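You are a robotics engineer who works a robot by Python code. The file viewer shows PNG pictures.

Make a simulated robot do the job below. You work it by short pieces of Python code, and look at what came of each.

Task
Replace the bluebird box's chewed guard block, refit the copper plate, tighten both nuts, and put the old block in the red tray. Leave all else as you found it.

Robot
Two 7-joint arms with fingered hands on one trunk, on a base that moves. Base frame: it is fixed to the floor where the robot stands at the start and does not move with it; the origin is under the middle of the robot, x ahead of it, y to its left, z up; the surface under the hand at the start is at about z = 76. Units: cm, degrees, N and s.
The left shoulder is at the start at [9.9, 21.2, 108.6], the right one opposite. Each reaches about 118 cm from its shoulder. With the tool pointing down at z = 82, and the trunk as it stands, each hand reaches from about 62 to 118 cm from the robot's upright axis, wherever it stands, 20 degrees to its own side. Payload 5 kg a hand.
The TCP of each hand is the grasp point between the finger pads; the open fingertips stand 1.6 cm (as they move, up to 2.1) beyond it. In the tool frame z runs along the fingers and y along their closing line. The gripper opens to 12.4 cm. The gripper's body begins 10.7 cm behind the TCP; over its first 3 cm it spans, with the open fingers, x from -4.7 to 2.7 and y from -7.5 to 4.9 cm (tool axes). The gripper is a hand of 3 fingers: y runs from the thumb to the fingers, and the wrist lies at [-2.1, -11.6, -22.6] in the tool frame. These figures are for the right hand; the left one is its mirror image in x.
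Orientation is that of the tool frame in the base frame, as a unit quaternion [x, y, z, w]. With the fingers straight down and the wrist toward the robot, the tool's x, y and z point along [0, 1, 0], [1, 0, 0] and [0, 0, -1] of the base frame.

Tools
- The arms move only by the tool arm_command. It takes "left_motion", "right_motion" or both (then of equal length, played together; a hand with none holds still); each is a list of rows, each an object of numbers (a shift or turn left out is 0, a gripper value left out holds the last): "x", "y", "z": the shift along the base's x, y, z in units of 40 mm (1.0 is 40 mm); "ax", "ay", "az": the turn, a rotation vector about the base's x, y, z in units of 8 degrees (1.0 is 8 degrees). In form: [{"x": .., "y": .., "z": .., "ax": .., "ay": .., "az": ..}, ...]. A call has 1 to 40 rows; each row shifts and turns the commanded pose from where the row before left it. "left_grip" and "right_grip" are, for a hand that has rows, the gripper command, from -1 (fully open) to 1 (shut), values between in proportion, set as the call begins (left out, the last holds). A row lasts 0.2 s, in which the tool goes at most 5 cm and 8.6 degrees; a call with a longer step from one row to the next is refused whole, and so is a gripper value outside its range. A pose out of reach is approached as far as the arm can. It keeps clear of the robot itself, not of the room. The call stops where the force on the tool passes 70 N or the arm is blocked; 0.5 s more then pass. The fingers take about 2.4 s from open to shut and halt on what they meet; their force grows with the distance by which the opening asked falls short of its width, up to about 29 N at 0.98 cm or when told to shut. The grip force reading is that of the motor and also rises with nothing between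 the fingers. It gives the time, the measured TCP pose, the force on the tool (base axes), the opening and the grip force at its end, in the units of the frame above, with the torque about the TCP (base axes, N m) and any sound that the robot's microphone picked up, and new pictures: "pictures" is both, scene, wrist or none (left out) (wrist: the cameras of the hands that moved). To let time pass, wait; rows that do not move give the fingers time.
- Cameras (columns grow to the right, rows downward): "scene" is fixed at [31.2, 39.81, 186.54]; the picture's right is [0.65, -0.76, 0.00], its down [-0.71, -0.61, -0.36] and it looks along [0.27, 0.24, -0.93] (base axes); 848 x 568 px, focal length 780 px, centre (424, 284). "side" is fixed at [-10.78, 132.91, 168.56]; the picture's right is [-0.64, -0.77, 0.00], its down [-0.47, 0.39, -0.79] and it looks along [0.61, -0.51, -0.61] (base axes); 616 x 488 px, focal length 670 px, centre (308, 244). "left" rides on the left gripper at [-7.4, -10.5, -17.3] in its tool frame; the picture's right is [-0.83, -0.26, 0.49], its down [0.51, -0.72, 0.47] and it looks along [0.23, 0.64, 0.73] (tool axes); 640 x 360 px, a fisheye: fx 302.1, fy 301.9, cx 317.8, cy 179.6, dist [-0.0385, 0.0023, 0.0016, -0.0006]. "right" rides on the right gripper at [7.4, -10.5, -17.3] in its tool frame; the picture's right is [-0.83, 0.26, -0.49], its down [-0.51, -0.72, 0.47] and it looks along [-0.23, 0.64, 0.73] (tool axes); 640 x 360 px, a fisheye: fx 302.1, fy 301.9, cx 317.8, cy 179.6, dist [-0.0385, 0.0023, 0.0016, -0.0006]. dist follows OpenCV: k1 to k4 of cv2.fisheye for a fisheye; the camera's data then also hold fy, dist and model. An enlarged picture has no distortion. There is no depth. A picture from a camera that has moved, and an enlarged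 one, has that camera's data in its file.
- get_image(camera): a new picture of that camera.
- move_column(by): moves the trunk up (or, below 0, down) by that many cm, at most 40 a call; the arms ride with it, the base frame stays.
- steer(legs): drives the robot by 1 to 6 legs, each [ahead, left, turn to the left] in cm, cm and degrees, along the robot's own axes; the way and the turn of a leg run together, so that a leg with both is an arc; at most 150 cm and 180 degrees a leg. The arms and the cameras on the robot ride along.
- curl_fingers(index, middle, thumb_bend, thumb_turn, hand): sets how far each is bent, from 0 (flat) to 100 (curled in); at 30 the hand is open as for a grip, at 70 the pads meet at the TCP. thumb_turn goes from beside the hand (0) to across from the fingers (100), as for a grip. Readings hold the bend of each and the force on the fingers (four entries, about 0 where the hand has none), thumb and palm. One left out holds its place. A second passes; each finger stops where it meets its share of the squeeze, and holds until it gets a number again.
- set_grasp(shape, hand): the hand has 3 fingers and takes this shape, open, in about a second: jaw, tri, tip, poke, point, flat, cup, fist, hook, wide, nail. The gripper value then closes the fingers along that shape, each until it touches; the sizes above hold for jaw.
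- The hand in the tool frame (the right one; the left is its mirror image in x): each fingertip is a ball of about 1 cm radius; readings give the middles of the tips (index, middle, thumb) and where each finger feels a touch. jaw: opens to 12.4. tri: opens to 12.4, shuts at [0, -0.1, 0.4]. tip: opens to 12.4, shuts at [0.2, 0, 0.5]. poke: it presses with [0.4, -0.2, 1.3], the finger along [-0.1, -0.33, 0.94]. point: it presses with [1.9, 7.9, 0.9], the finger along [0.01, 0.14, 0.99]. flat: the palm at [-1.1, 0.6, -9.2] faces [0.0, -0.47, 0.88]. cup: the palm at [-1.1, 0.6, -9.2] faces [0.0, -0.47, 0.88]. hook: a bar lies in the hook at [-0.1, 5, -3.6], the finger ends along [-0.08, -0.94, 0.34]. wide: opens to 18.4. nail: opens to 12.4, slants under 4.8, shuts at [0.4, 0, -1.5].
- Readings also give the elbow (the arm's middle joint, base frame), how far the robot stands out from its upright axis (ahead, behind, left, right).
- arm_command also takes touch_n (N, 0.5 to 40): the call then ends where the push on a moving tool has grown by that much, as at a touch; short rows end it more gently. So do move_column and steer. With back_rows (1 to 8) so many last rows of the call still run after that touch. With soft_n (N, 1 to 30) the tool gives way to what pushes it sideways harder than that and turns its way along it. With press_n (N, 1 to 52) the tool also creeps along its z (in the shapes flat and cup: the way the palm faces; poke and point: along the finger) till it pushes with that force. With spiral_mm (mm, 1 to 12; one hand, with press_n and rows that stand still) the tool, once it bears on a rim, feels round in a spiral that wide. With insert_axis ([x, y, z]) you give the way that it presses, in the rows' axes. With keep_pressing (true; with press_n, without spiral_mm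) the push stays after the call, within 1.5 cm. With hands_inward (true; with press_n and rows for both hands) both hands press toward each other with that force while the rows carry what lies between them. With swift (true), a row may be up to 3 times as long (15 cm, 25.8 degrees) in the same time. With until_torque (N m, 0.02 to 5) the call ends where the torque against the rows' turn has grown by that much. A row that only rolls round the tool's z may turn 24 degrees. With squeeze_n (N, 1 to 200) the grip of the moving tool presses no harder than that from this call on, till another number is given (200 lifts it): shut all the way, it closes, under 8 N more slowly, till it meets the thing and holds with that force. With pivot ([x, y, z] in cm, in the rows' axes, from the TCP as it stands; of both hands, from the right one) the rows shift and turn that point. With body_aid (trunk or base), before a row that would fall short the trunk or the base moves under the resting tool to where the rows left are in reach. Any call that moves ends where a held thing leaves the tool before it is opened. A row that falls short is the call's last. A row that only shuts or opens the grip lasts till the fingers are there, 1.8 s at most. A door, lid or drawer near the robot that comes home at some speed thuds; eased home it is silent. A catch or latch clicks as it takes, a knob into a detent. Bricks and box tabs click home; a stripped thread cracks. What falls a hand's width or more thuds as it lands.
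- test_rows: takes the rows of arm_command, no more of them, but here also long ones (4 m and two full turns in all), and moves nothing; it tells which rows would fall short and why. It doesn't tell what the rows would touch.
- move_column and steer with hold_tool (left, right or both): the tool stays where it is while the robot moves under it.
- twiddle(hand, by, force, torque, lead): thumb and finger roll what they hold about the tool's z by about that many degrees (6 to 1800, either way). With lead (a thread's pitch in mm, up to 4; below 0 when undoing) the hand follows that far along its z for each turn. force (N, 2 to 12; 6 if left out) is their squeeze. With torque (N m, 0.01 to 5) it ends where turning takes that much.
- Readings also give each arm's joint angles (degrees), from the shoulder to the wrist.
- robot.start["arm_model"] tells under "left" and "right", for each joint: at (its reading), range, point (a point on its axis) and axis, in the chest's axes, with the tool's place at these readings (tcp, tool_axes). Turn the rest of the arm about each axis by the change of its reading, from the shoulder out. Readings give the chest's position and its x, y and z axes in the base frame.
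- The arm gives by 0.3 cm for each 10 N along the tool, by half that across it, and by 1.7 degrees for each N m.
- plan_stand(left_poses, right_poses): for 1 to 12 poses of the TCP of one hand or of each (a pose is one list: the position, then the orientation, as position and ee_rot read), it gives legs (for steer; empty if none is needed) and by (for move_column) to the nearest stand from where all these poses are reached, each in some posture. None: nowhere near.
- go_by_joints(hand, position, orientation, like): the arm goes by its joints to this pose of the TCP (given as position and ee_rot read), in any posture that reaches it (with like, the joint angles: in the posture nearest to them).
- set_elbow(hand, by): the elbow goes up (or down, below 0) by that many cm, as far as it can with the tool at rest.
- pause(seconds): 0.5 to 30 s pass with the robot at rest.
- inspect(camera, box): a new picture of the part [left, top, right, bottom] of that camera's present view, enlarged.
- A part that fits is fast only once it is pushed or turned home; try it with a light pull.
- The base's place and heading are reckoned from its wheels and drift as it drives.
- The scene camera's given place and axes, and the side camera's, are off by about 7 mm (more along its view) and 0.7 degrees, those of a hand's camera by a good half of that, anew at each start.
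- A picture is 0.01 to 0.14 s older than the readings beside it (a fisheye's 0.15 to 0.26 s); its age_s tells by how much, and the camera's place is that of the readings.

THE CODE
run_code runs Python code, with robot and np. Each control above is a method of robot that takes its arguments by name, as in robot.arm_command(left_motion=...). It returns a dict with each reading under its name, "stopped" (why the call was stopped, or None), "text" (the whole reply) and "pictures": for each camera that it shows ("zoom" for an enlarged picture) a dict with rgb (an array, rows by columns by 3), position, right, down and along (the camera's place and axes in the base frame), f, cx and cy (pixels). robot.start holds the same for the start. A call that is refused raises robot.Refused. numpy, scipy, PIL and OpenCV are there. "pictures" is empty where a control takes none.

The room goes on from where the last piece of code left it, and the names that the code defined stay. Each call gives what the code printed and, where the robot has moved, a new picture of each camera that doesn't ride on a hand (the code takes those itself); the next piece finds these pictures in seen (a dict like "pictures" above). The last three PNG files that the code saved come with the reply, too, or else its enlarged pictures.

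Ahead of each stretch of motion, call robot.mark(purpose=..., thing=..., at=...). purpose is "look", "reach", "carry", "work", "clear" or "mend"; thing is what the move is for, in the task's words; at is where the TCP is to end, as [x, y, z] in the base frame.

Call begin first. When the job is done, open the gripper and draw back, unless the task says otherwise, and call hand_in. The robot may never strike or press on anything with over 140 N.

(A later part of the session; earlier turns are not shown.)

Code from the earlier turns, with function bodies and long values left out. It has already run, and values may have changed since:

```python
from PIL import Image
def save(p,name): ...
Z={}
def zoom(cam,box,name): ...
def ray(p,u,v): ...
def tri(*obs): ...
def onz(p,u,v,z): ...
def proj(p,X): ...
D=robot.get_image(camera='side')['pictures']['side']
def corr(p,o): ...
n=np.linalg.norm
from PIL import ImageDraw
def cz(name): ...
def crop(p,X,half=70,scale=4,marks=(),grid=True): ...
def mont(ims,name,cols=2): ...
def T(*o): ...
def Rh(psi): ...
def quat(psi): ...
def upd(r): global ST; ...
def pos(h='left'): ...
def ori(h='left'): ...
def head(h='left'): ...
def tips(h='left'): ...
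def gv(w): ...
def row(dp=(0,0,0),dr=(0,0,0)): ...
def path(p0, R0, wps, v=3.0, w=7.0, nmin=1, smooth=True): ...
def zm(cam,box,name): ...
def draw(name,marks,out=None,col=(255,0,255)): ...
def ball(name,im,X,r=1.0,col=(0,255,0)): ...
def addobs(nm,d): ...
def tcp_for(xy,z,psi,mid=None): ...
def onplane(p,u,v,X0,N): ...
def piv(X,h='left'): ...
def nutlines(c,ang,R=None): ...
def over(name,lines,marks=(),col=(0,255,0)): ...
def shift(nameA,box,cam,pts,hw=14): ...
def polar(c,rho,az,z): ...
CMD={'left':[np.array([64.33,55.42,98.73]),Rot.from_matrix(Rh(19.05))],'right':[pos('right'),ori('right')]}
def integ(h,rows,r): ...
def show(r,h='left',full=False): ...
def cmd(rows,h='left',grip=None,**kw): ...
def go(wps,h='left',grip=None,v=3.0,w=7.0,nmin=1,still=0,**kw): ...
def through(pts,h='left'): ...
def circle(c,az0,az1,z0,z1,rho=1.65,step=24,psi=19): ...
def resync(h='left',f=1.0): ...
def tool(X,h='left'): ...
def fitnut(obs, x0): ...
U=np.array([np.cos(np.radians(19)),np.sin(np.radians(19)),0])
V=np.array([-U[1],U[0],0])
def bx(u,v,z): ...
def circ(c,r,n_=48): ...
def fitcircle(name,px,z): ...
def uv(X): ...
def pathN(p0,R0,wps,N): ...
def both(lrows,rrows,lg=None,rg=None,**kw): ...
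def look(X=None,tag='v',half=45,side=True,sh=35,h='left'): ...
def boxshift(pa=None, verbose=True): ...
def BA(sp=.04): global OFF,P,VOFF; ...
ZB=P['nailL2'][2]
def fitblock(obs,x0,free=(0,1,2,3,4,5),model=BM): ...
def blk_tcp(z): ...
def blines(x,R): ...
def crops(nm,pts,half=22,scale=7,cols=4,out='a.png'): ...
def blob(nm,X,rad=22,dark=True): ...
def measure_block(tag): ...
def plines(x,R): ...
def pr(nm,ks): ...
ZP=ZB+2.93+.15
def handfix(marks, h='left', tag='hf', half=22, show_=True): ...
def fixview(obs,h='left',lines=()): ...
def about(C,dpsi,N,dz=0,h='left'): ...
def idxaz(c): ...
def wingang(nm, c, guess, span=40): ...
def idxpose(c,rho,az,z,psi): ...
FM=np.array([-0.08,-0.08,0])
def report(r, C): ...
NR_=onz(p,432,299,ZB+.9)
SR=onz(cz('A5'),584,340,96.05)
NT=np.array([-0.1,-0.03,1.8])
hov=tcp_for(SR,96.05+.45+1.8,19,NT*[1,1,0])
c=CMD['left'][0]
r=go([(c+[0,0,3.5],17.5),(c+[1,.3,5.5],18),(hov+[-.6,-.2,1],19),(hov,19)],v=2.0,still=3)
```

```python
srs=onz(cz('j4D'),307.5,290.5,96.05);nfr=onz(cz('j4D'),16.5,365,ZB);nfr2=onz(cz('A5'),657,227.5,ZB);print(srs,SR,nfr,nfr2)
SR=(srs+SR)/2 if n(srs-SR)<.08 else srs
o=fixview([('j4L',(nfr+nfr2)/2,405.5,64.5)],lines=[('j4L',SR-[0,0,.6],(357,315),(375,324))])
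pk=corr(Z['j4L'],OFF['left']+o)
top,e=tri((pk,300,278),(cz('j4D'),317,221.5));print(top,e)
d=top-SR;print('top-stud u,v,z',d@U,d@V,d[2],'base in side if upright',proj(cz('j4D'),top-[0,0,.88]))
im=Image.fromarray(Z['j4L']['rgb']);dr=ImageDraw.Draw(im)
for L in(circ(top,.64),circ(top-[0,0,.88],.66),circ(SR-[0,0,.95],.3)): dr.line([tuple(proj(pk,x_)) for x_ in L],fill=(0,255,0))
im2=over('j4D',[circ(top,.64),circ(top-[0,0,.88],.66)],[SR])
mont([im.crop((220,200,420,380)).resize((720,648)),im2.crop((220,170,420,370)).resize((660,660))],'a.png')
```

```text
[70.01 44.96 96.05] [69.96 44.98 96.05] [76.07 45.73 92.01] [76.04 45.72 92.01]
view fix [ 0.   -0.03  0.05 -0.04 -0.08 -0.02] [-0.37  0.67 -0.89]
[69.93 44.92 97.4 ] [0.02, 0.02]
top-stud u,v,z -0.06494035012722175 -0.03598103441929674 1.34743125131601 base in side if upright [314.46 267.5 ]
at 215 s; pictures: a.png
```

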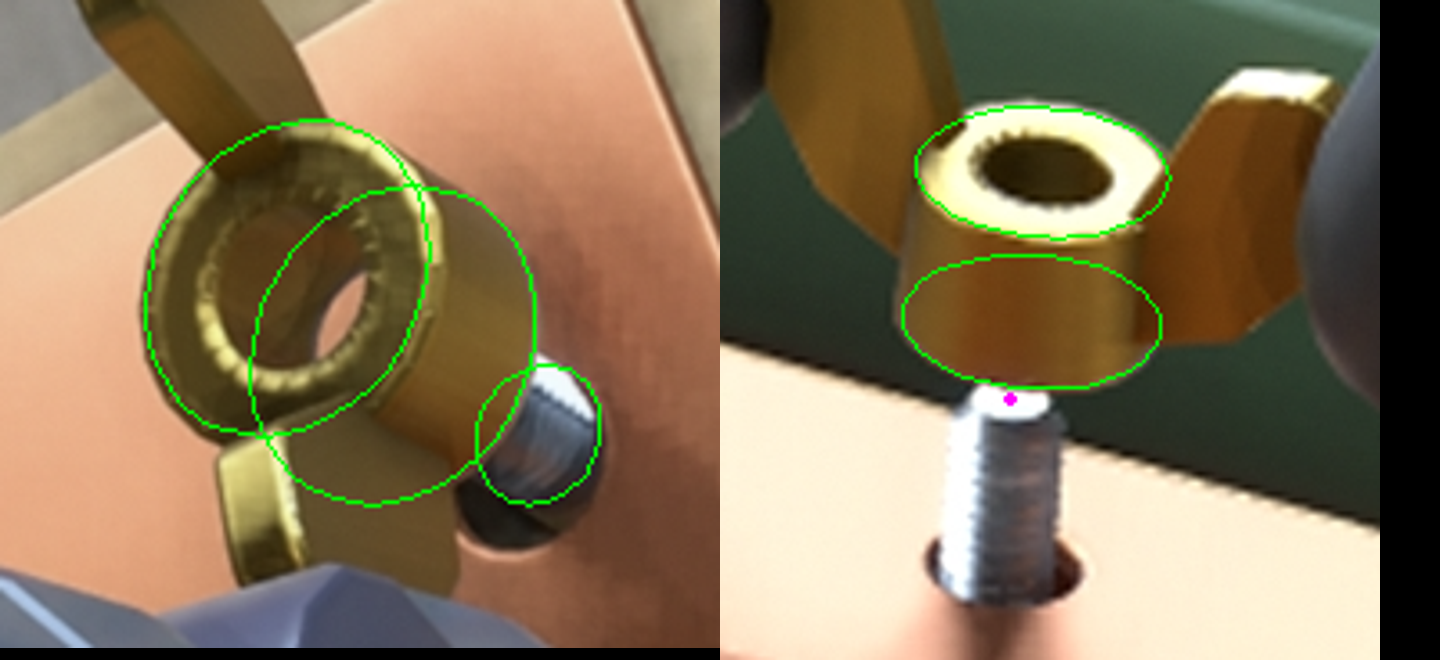

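```python
z0=pos()[2]
r=cmd([row(dp=.04*U+.015*V+[0,0,-.15])]*2+[row(dp=(0,0,-.1))]*11,touch_n=2)
print('went',z0-pos()[2])
look(X=SR+[0,0,.8],tag='j5',half=50,sh=20)
over('j5D',[circ([*SR[:2],ZP+.4+.9],.64),circ([*SR[:2],ZP+.4],.66)]).save('j5D.png')
```

```text
t 217.4 stop stopped in row 7 (left hand): the force on the tool changed by as much as was asked; the commanded pose now lies on the row's line, as far along as the tool got pos [69.94 45.19 97.65] head 19.0 F [-0.8, 0.3, -1.2] mF None T [-0.02, 0.05, -0.03] w 3.08 g 6.8 ff [6.2, 0.0, 0.1, 0.1, 6.4, 0.0] touch [[-0.23, 1.65, 0.42], None, [0.01, -1.92, 0.41]]
    ["stopped in row 7 (left hand): the force on the tool changed by as much as was asked; the commanded pose now lies on the row's line, as far along as the tool got"]
went 0.6799999999999926
at 217 s; pictures: scene, side, j5L.png, j5D.png
```

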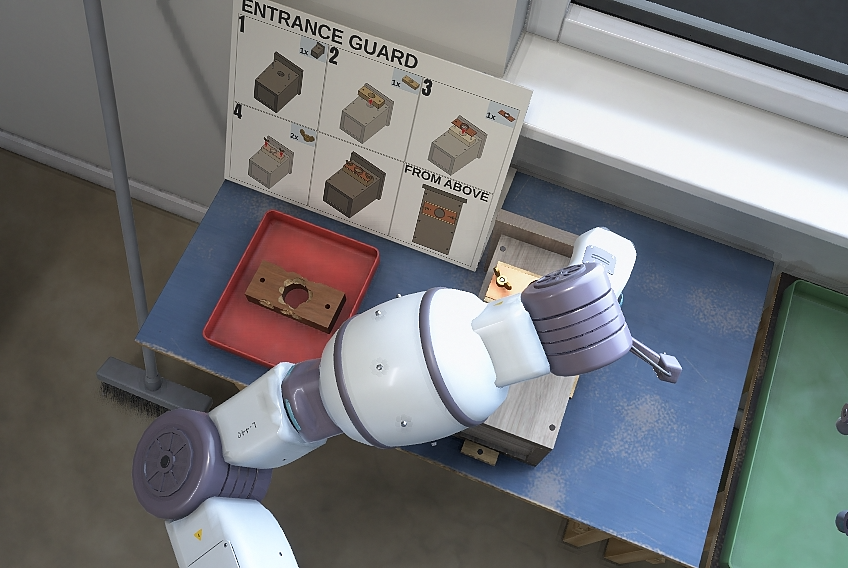

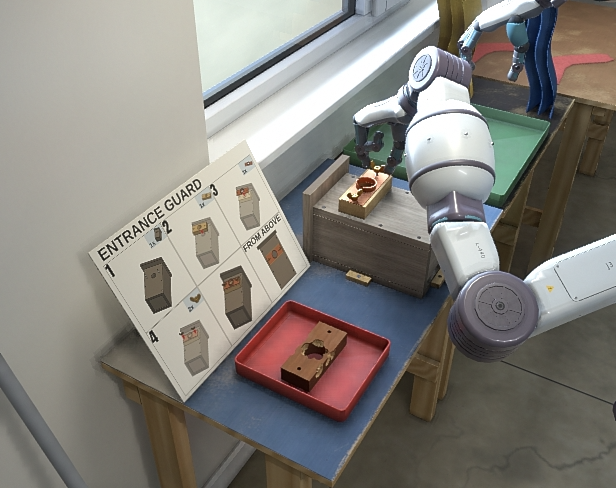

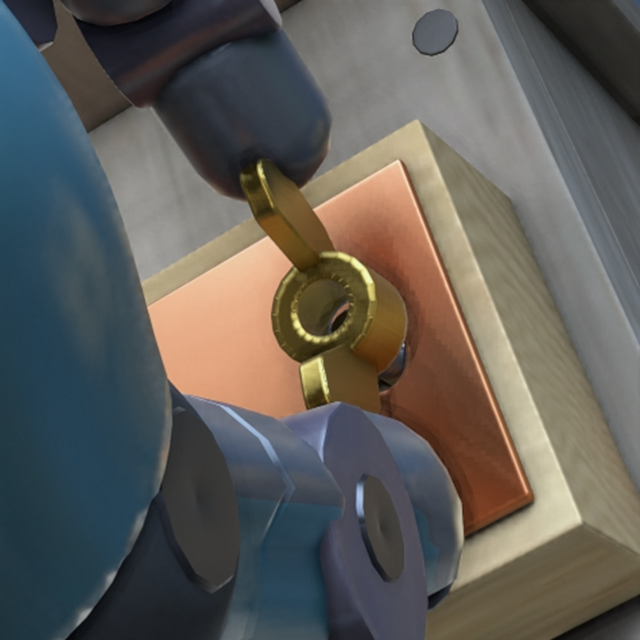

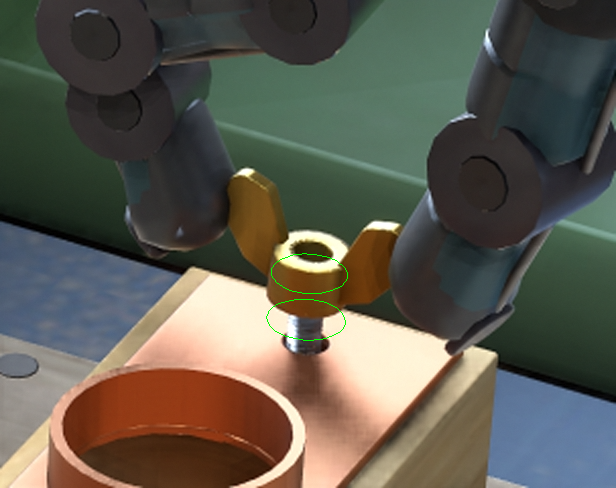

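```python
z0=pos()[2]
r=cmd([row(dp=(0,0,-.1))]*8,touch_n=2.2)
print('went',z0-pos()[2])
look(X=SR+[0,0,.8],tag='j6',half=50,sh=20)
over('j6D',[circ([*SR[:2],ZP+.4+.9],.64),circ([*SR[:2],ZP+.4],.66)]).save('j6D.png')
```

```text
t 219.1 stop stopped in row 6 (left hand): the force on the tool changed by as much as was asked; the commanded pose now lies on the row's line, as far along as the tool got pos [69.97 45.31 97.36] head 19.0 F [0.9, -0.4, 1.1] mF None T [-0.01, 0.08, 0.04] w 3.1 g 6.9 ff [6.6, 0.1, 0.1, 0.0, 6.1, 0.0] touch [[-0.08, 1.65, 0.45], None, [-0.02, -1.77, 0.37]]
    ["stopped in row 6 (left hand): the force on the tool changed by as much as was asked; the commanded pose now lies on the row's line, as far along as the tool got"]
went 0.29000000000000625
at 219 s; pictures: scene, side, j6L.png, j6D.png
```

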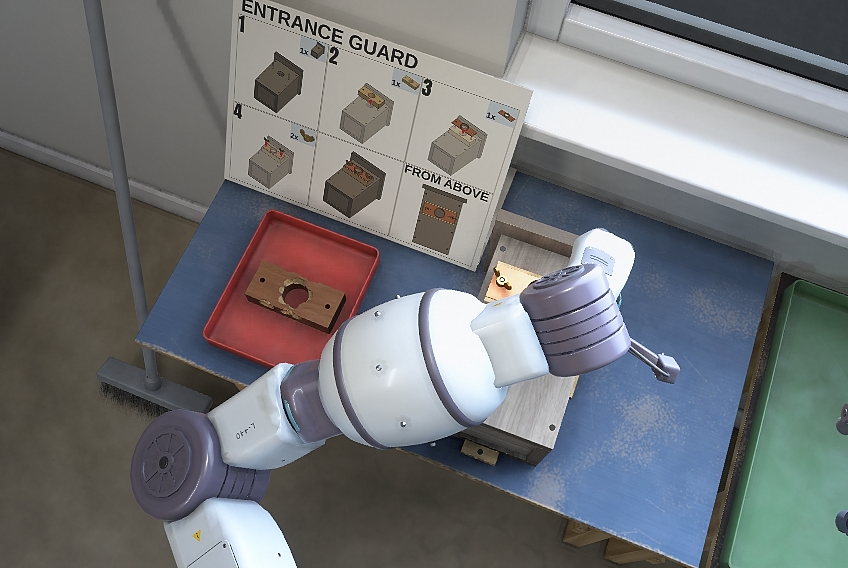

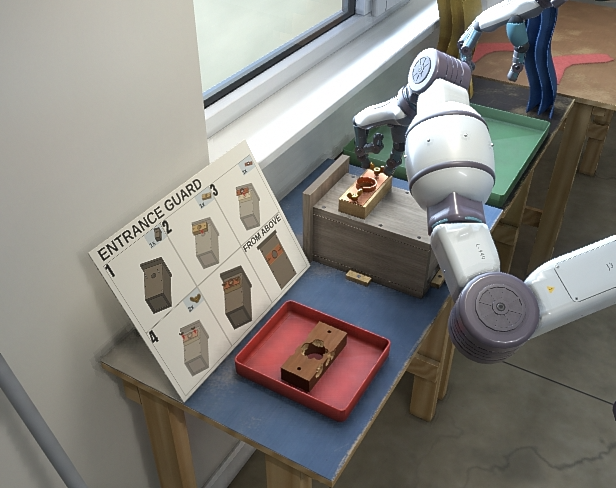

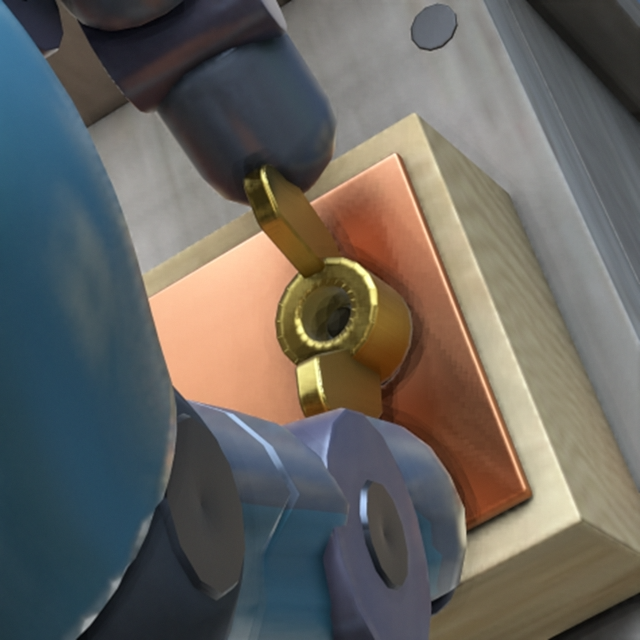

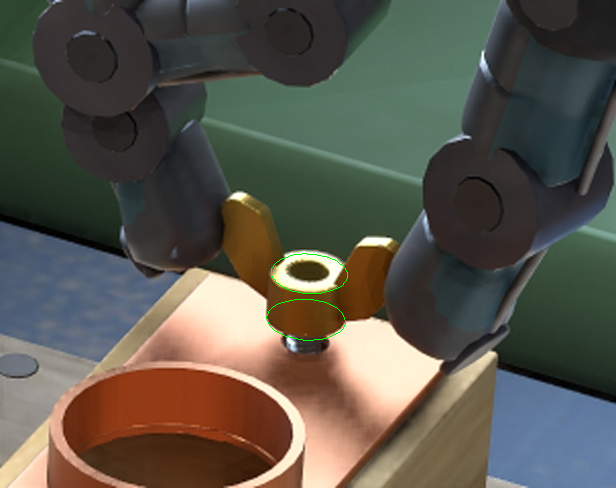

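```python
C=CMD['left'][0]+Rh(head())@np.array([-0.08,-0.06,0])
robot.mark(purpose='work',thing='right wing nut',at=list(pos()))
r=cmd(about(C,-54,9,dz=-.04)+[row()],until_torque=.15)
if not r['stopped']:
    r=cmd([row()]*2,grip=gv(4.4))
    r=cmd(about(C,54,8,dz=.28))
    IDX=np.array([r['left_fingertips'][0][0],r['left_fingertips'][0][1],0]);print(IDX)
    q=proj(corr(D,OFF['side']),SR+[0,0,.5]);BOXR=[int(q[0])-20,int(q[1])-16,int(q[0])+20,int(q[1])+16]
    zm('side',BOXR,'m0')
    SRc=SR+[0.0,0.12,0]
    pts=[tcp_for(polar(SRc,2.4,19,0),97.6,19,IDX),tcp_for(polar(SRc,1.75,14,0),97.6,19,IDX)]+circle(SRc,14,-46,97.6,97.6,rho=1.7,step=15)+circle(SRc,-46,-675,97.6,97.45,rho=1.7,step=28)
    r=cmd(through(pts))
    zm('side',BOXR,'m1')
    mont([over(k,[circ([*SR[:2],ZP+.4+.9],.64),circ([*SR[:2],ZP+.4],.66)]) for k in('m0','m1')],'a.png')
```

```text
t 221.3 stop None pos [70.11 45.26 97.46] head -35.1 F [-1.2, 1.6, 0.4] mF None T [0.05, 0.05, 0.04] w 3.09 g 6.9 ff [5.3, 0.0, 0.0, 0.0, 7.2, 0.0] touch [[-0.2, 1.73, 0.49], None, [0.0, -1.85, 0.58]]
    err [0.08 0.01 0.14] [-0.21 -0.2  -0.04]
t 222.8 stop None pos [70.03 45.01 97.38] head -35.0 F [0.4, -0.5, -1.1] mF [-0.18, 0.47, -0.11] T [-0.01, 0.0, -0.01] w 4.32 g 0.1 ff [0.0, 0.0, 0.0, 0.0, 0.1, 0.1] touch None
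    err [-0.   -0.24  0.06] [-0.21 -0.2   0.06]
t 224.8 stop None pos [69.89 45.13 97.62] head 19.4 F [-0.1, 0.1, -0.9] mF None T [0.0, 0.0, -0.06] w 4.32 g 0.1 ff [0.0, 0.0, 0.1, 0.0, 0.1, 0.1] touch None
    err [-0.08 -0.18  0.02] [-0.07 -0.09  0.41]
[-0.09  3.11  0.  ]
t 231.1 stop None pos [68.43 45.28 97.3 ] head 19.4 F [0.0, 0.7, 0.1] mF None T [0.0, 0.01, 0.08] w 4.57 g 0.0 ff [1.1, 0.0, 0.1, 0.0, 0.1, 0.1] touch [[-0.85, 3.29, 0.61], None, None]
    err [ 0.21 -0.09 -0.15] [ 0.   -0.    0.41]
at 231 s; pictures: scene, side, m0.png, m1.png, a.png
```

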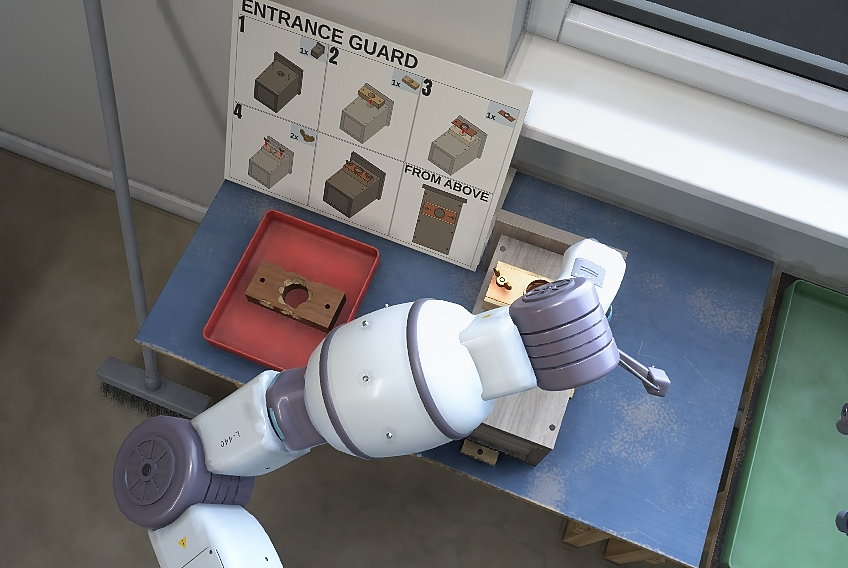

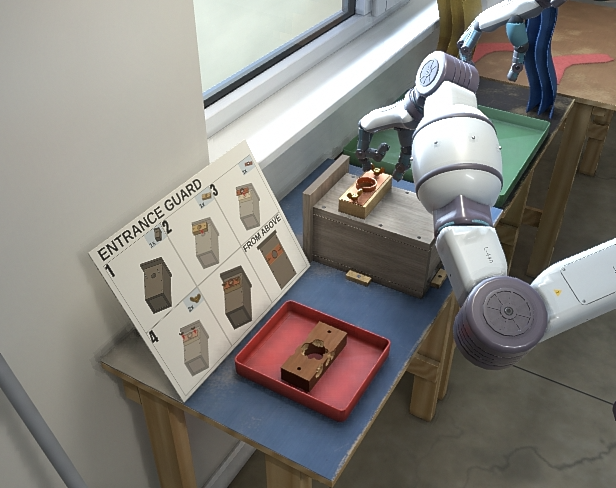

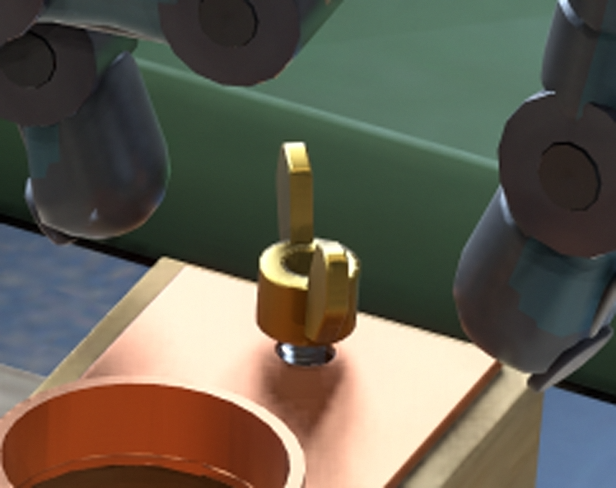

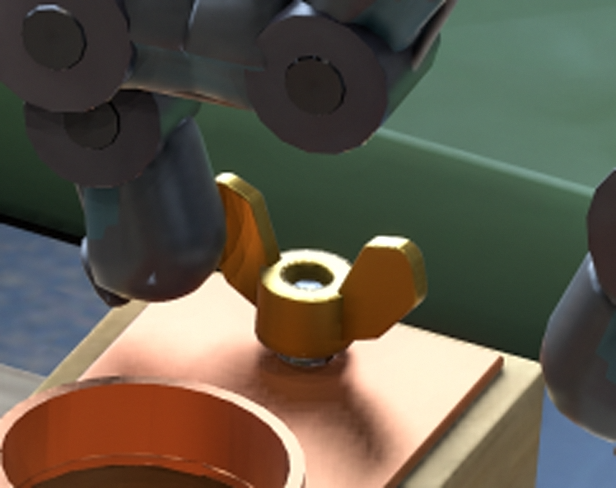

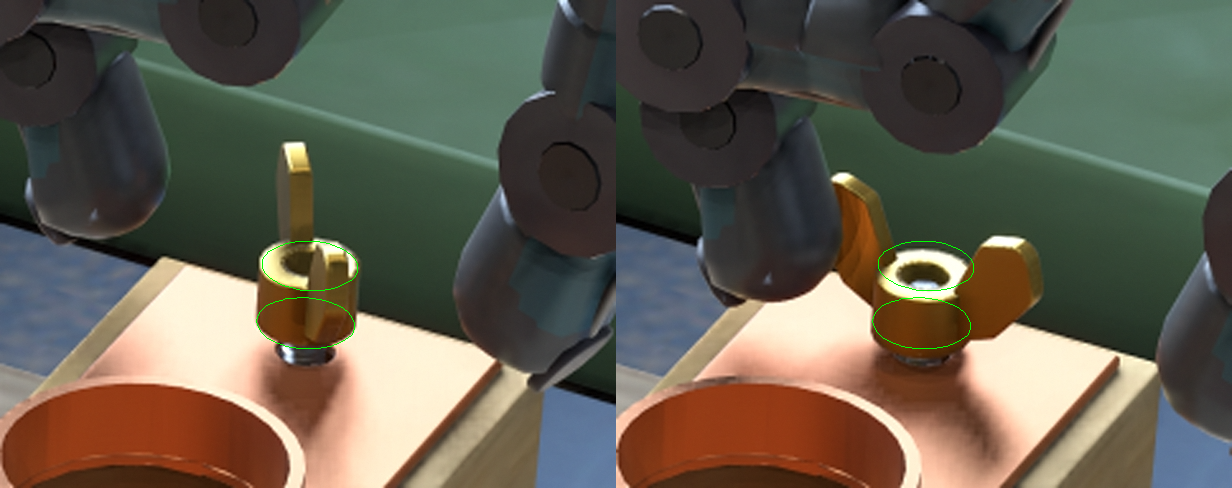

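```python
r=cmd(through(circle(SRc,45,45-600,97.45,97.35,rho=1.7,step=30)))
r=cmd(through(circle(SRc,165,18,97.35,97.3,rho=1.7,step=15)),touch_n=5)
print(idxaz(SRc))
az=idxaz(SRc)[0]
psi=az+8
r=go([idxpose(SRc,2.2,psi,97.3,(19+psi)/2),idxpose(SRc,3.15,psi,97.3,psi)],v=.6,w=7,still=3)
look(X=SR,tag='j7',half=50,sh=20)
over('j7L',nutlines([*SR[:2],ZP],-15)).save('a.png')
```

```text
t 235.6 stop None pos [65.5  44.33 97.35] head 19.1 F [-1.8, -2.3, 0.3] mF None T [0.03, -0.03, -0.03] w 3.99 g 0.2 ff [2.5, 0.1, 0.1, 0.0, 0.0, 0.0] touch [[0.27, 3.88, 0.22], None, None]
    err [ 0.13 -0.27  0.  ] [-0.   -0.    0.16]
t 238.3 stop None pos [68.69 44.68 97.25] head 19.2 F [-0.9, 1.7, -0.2] mF None T [-0.02, -0.03, 0.06] w 4.43 g 0.1 ff [1.6, 0.0, 0.0, 0.0, 0.0, 0.0] touch [[-0.68, 2.9, 0.52], None, None]
    err [ 0.06 -0.01 -0.05] [ 0.09 -0.07  0.25]
(np.float64(20.425608773168047), np.float64(1.885384652667017), np.float64(96.75681908729717))
t 240.1 stop None pos [70.12 45.19 97.31] head 28.5 F [0.3, -0.7, -0.8] mF [0.12, 0.02, 0.09] T [-0.02, 0.0, 0.0] w 4.53 g 0.1 ff [0.0, 0.0, 0.0, 0.0, 0.0, 0.1] touch None
    err [0.14 0.   0.01] [-0.06 -0.1   0.08]
at 240 s; pictures: scene, side, j7L.png, j7D.png, a.png
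```

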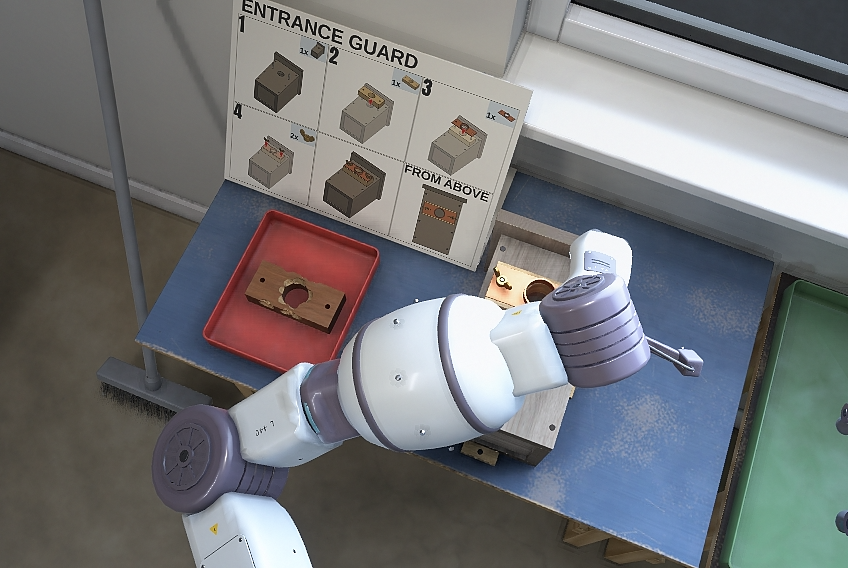

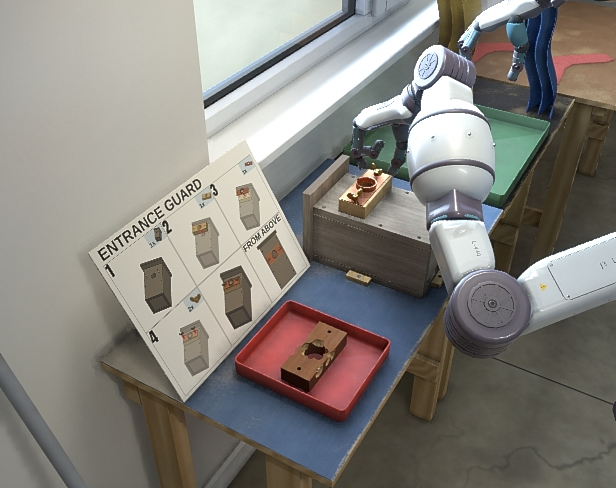

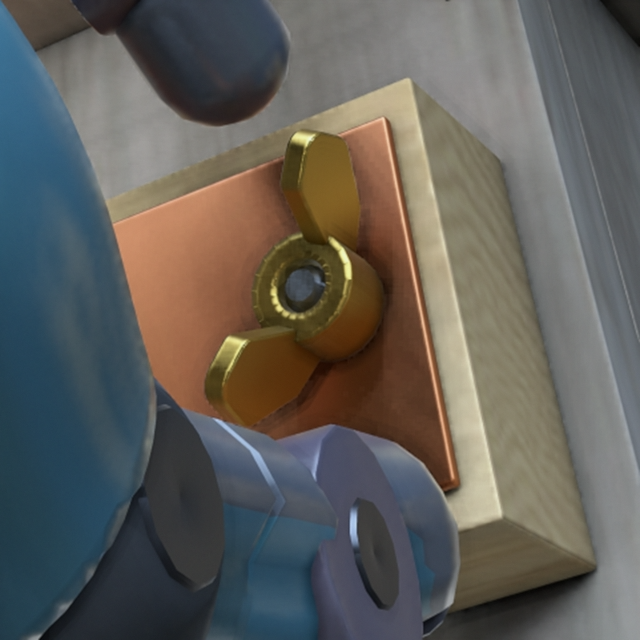

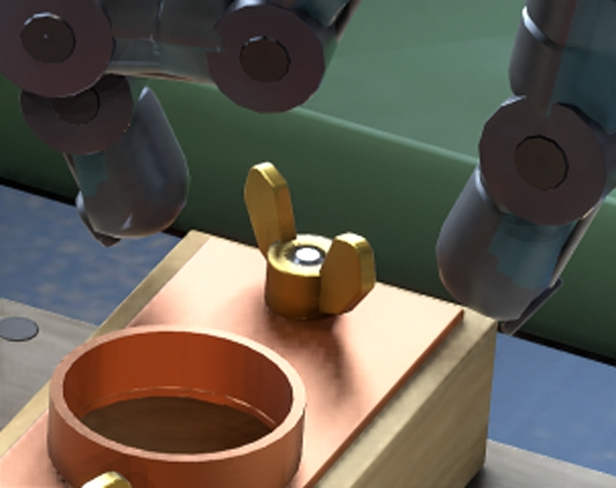

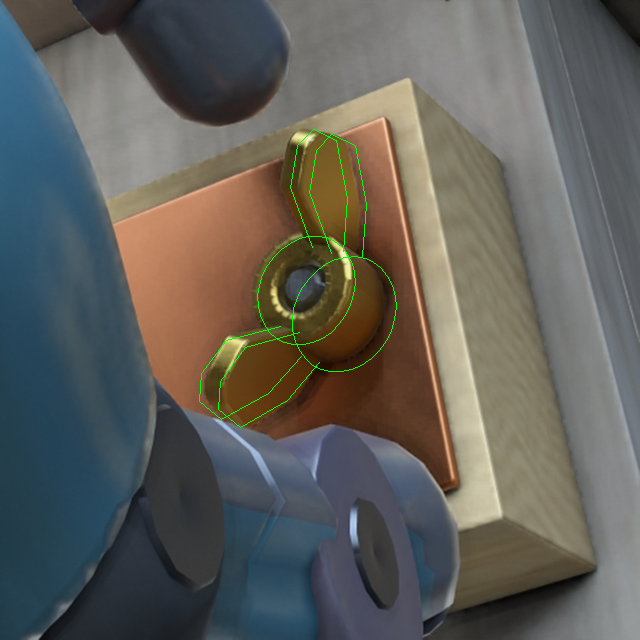

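```python
th=tool(onz(cz('j7L'),302,286,96.05));print(th)
d=Rh(head())@np.array([th[0]-FM[0]+.04,th[1]-FM[1],0])
r=cmd([row(dp=d/2+[0,0,-.03])]*2+[row()]*4,grip=gv(1.3),squeeze_n=200)
C=CMD['left'][0]+Rh(head())@FM
r=cmd(about(C,-56,9)+[row()],until_torque=.15);report(r,C)
for k in range(6):
    if r['stopped'] or r['left_torque'][2]>.28 or head()<-78: break
    r=cmd(about(C,-16 if r['left_torque'][2]<.16 else -9,3)+[row()]*2,until_torque=.15);report(r,C)
zm('scene',[550,285,610,330],'A9')
```

```text
[-0.09 -0.16  1.26]
t 242.6 stop None pos [70.07 45.17 97.31] head 28.5 F [0.9, 0.3, 1.3] mF [1.09, 0.57, 0.39] T [0.03, -0.03, 0.02] w 0.81 g 0.9 ff [1.2, 0.0, 0.1, 0.0, 0.6, 0.0] touch [[-0.67, 0.79, 0.53], None, [0.59, -0.58, 0.4]]
    err [ 0.18 -0.01  0.07] [-0.06 -0.1   0.08]
t 244.8 stop None pos [70.11 45.08 97.15] head -27.2 F [0.9, 1.7, 0.4] mF None T [0.05, 0.0, 0.1] w 1.1 g 0.2 ff [4.3, 0.0, 0.1, 0.1, 2.7, 0.0] touch [[-0.89, 1.05, 0.48], None, [0.63, -1.07, 0.36]]
    err [ 0.14 -0.02 -0.09] [ 0.18 -0.29  0.35]
   Tz 0.1 F [0.9 1.7 0.4] tips [-0.23, 1.61, 0.41] [-0.11, -1.58, 0.37]
t 246.0 stop None pos [70.09 45.08 97.17] head -43.2 F [2.3, 1.8, -0.2] mF [1.76, 2.82, 0.32] T [0.01, -0.03, 0.14] w 1.11 g 0.9 ff [6.0, 0.0, 0.1, 0.1, 2.8, 0.0] touch [[-0.76, 1.3, 0.57], None, [0.45, -1.09, 0.35]]
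    err [ 0.11  0.01 -0.07] [-0.21 -0.09  0.35]
   Tz 0.14 F [1.76 2.82 0.32] tips [-0.26, 1.68, 0.63] [-0.21, -1.76, 0.38]
t 247.0 stop None pos [70.15 45.04 97.18] head -59.0 F [1.5, 2.3, 1.2] mF [1.92, 2.76, 1.07] T [-0.01, -0.01, 0.21] w 1.1 g 0.5 ff [7.5, 0.0, 0.0, 0.1, 5.0, 0.0] touch [[-0.8, 1.36, 0.65], None, [0.39, -1.39, 0.37]]
    err [ 0.18 -0.   -0.06] [ 0.   -0.    0.54]
   Tz 0.21 F [1.92 2.76 1.07] tips [-0.26, 1.68, 0.63] [-0.25, -1.69, 0.44]
t 248.1 stop None pos [70.16 45.11 97.13] head -68.2 F [4.0, 3.7, 0.3] mF [3.44, 3.53, 0.58] T [0.01, -0.01, 0.23] w 1.1 g 0.1 ff [8.7, 0.0, 0.0, 0.1, 5.5, 0.0] touch [[-0.78, 1.38, 0.64], None, [0.45, -1.25, 0.45]]
    err [ 0.19  0.08 -0.11] [-0.36  0.05  0.36]
   Tz 0.23 F [3.44 3.53 0.58] tips [-0.26, 1.68, 0.63] [-0.32, -1.89, 0.41]
t 249.6 stop None pos [70.09 44.94 97.06] head -77.1 F [4.0, 2.2, 0.4] mF [3.66, 2.55, 0.63] T [0.0, -0.05, 0.21] w 1.39 g 3.7 ff [8.3, 0.1, 0.1, 0.0, 5.9, 0.0] touch [[-0.77, 1.37, 0.56], None, [0.46, -1.47, 0.41]]
    err [ 0.13 -0.07 -0.18] [ 0.13 -0.1   0.43]
   Tz 0.21 F [3.66 2.55 0.63] tips [-0.28, 1.79, 0.54] [-0.45, -1.77, 0.41]
t 250.9 stop None pos [70.21 44.89 97.17] head -86.0 F [4.5, 2.5, 0.3] mF [4.12, 1.81, 0.93] T [0.01, -0.04, 0.29] w 1.18 g 0.7 ff [10.2, 0.0, 0.0, 0.1, 7.6, 0.1] touch [[-0.7, 1.4, 0.63], None, [0.17, -1.48, 0.42]]
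    err [ 0.26 -0.11 -0.07] [-0.11 -0.    0.59]
   Tz 0.29 F [4.12 1.81 0.93] tips [-0.11, 1.93, 0.55] [-0.6, -1.8, 0.41]
at 251 s; pictures: scene, side, A9.png
```

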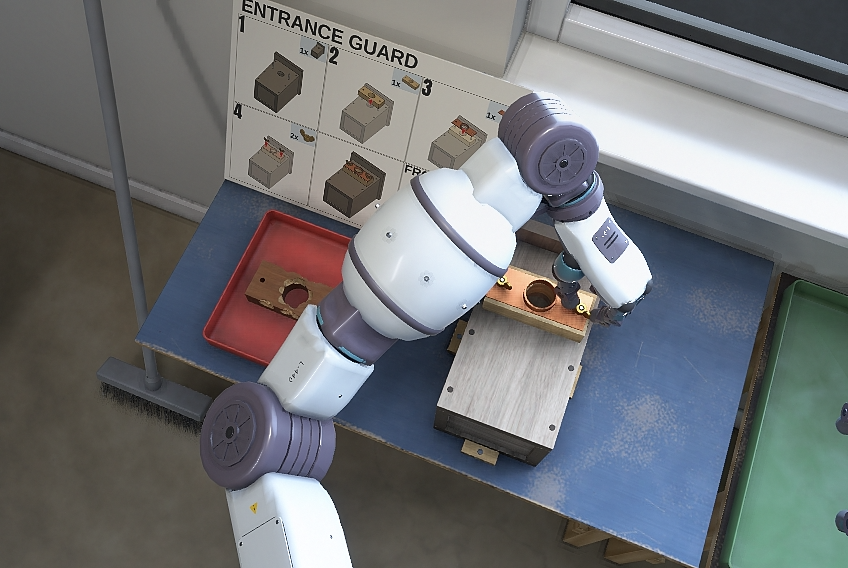

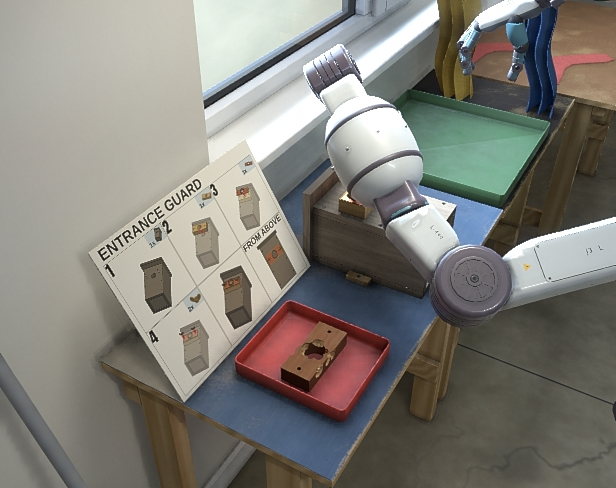

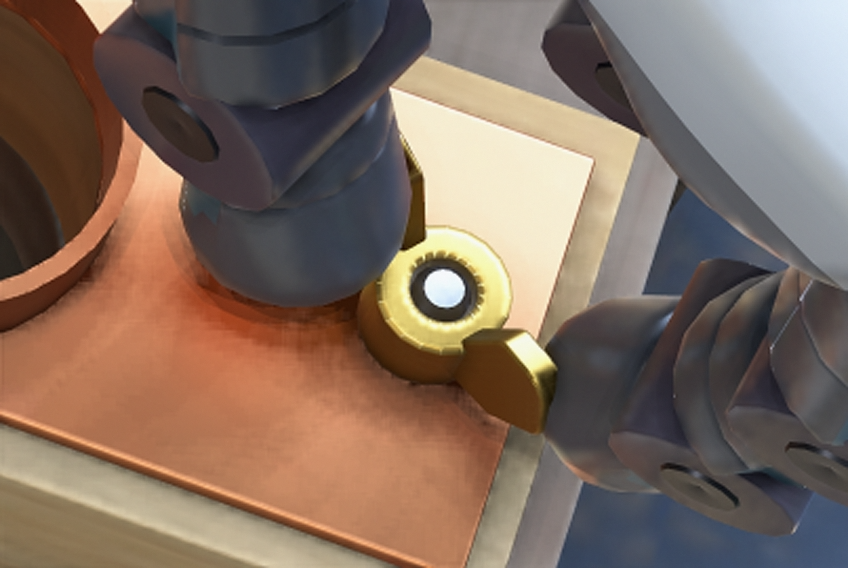

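```python
def wang(nm,a,b):
    p=cz(nm);A_=onz(p,*a,ZP+1.9);B_=onz(p,*b,ZP+1.9);return np.degrees(np.arctan2(*(A_-B_)[1::-1]))
print(wang('A9',(408,165),(525,345)))
C=C+np.array([.04,.03,0])
rows=about(C,-6,2);rows[0]['x']+=.05/4;rows[0]['y']+=.03/4
r=cmd(rows+[row()]*3,grip=gv(0.95),until_torque=.12);report(r,C)
zm('scene',[550,285,610,330],'A10')
```

```text
69.05029199938193
t 252.8 stop None pos [70.24 44.87 97.18] head -91.7 F [3.5, 1.3, 0.2] mF [3.29, 1.48, 0.24] T [-0.03, 0.0, 0.33] w 0.86 g 3.4 ff [13.3, 0.0, 0.1, 0.1, 10.5, 0.0] touch [[-0.78, 1.42, 0.61], None, [0.09, -1.36, 0.38]]
    err [ 0.25 -0.15 -0.06] [-0.11  0.    0.86]
   Tz 0.33 F [3.29 1.48 0.24] tips [-0.17, 1.65, 0.58] [-0.64, -1.71, 0.41]
at 253 s; pictures: scene, side, A10.png
```

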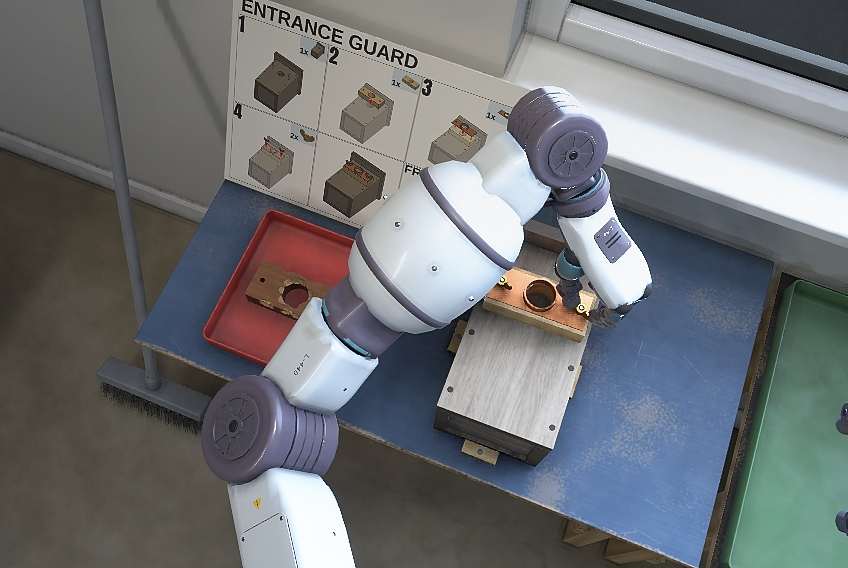

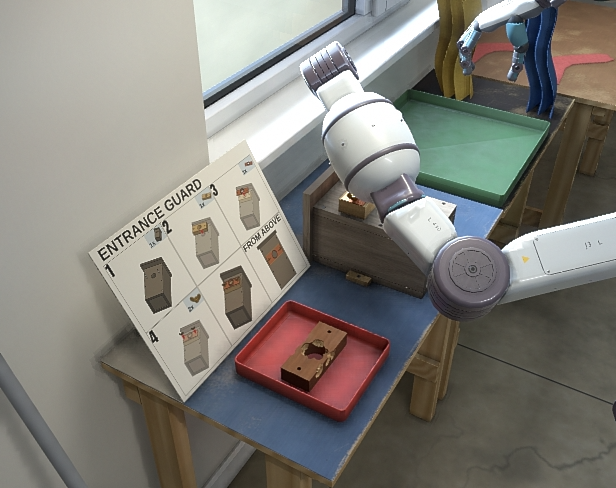

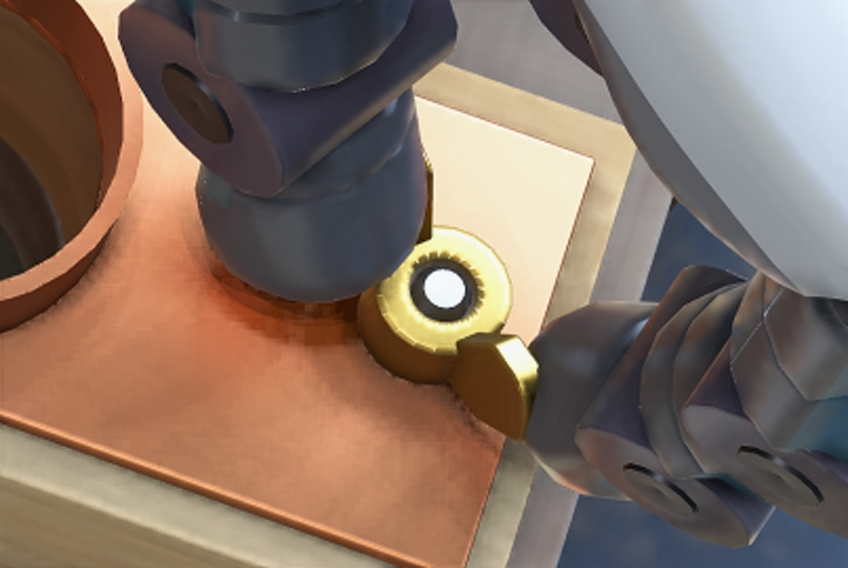

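```python
robot.mark(purpose='clear',thing='right wing nut',at=[50,62,112])
r=cmd(about(C,12,3)+[row(dp=(0,0,.3),dr=(0,0,2)),row(dp=(0,0,.9),dr=(0,0,3)),row(dp=(0,0,1.4),dr=(0,0,5))],grip=gv(1.7))
c=CMD['left'][0]
r=go([(c+[-1,.5,3.5],-55),((60,55,109),-15),((46,70,112),10)],v=3.2,w=7.5,grip=-1,still=2)
zm('scene',[470,230,620,360],'F1');zm('side',[320,150,420,230],'F2');zm('scene',[190,195,400,395],'F3')
```

```text
t 254.5 stop None pos [70.03 44.87 99.86] head -70.2 F [-0.7, 0.0, 0.4] mF None T [-0.02, 0.01, 0.04] w 1.52 g 0.1 ff [0.0, 0.0, 0.1, 0.0, 0.0, 0.0] touch None
    err [ 0.03 -0.17  0.02] [-0.17  0.32  0.38]
t 258.1 stop None pos [ 46.05  69.88 111.9 ] head 9.8 F [-0.1, -1.3, -0.1] mF [-0.17, 0.23, -0.22] T [0.01, -0.02, -0.01] w 11.74 g 0.1 ff [0.0, 0.0, 0.0, 0.0, 0.0, 0.0] touch None
    err [ 0.05 -0.12 -0.1 ] [-0.34  0.13 -0.18]
at 260 s; pictures: scene, side, F1.png, F2.png, F3.png
```

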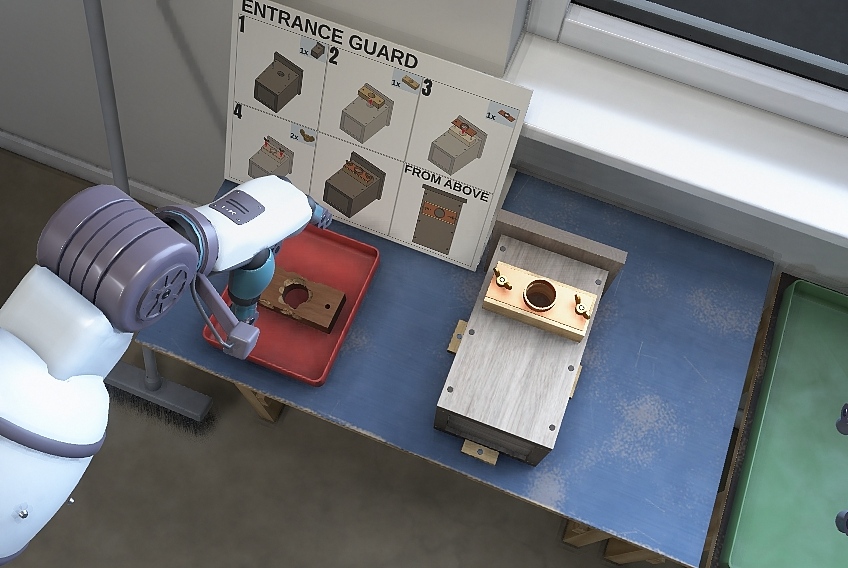

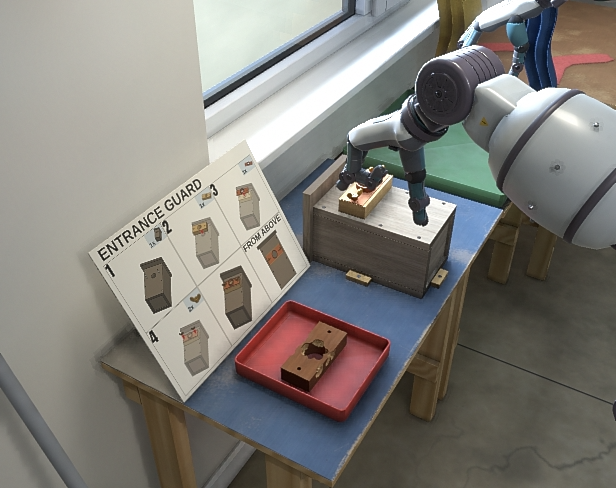

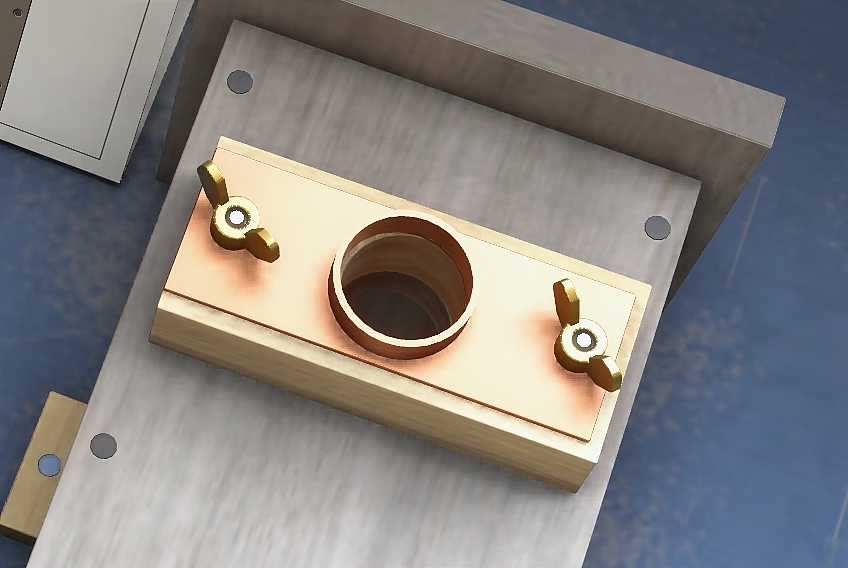

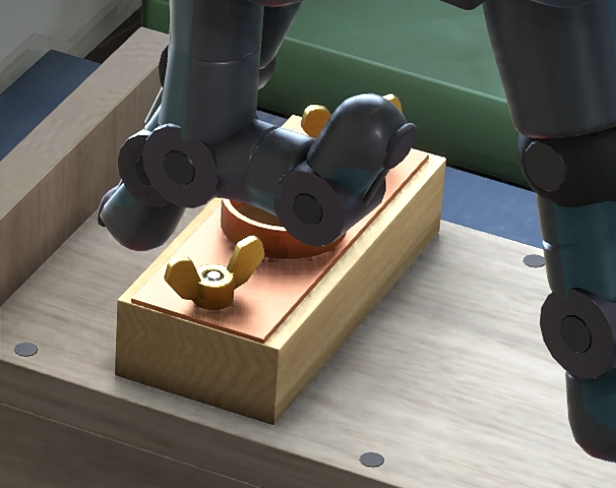

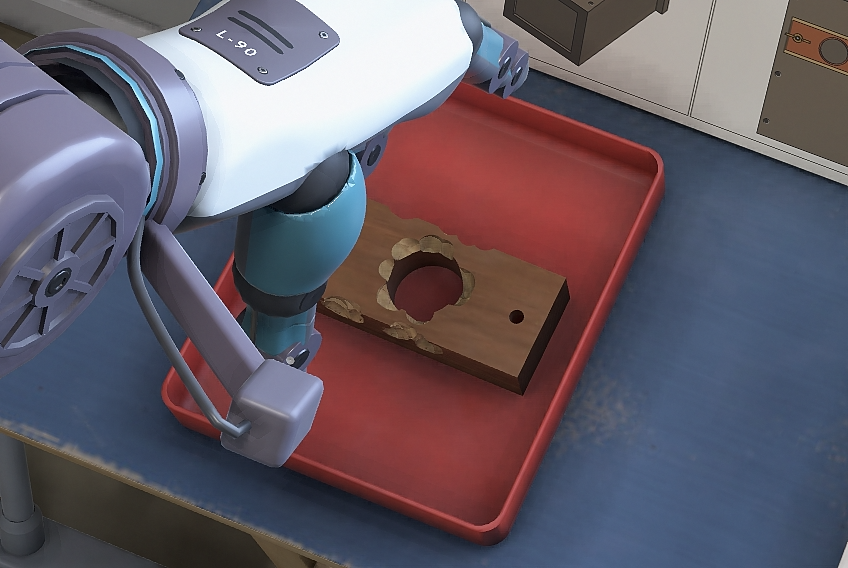

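Request:
hand_in()

```text
Handed in.
```

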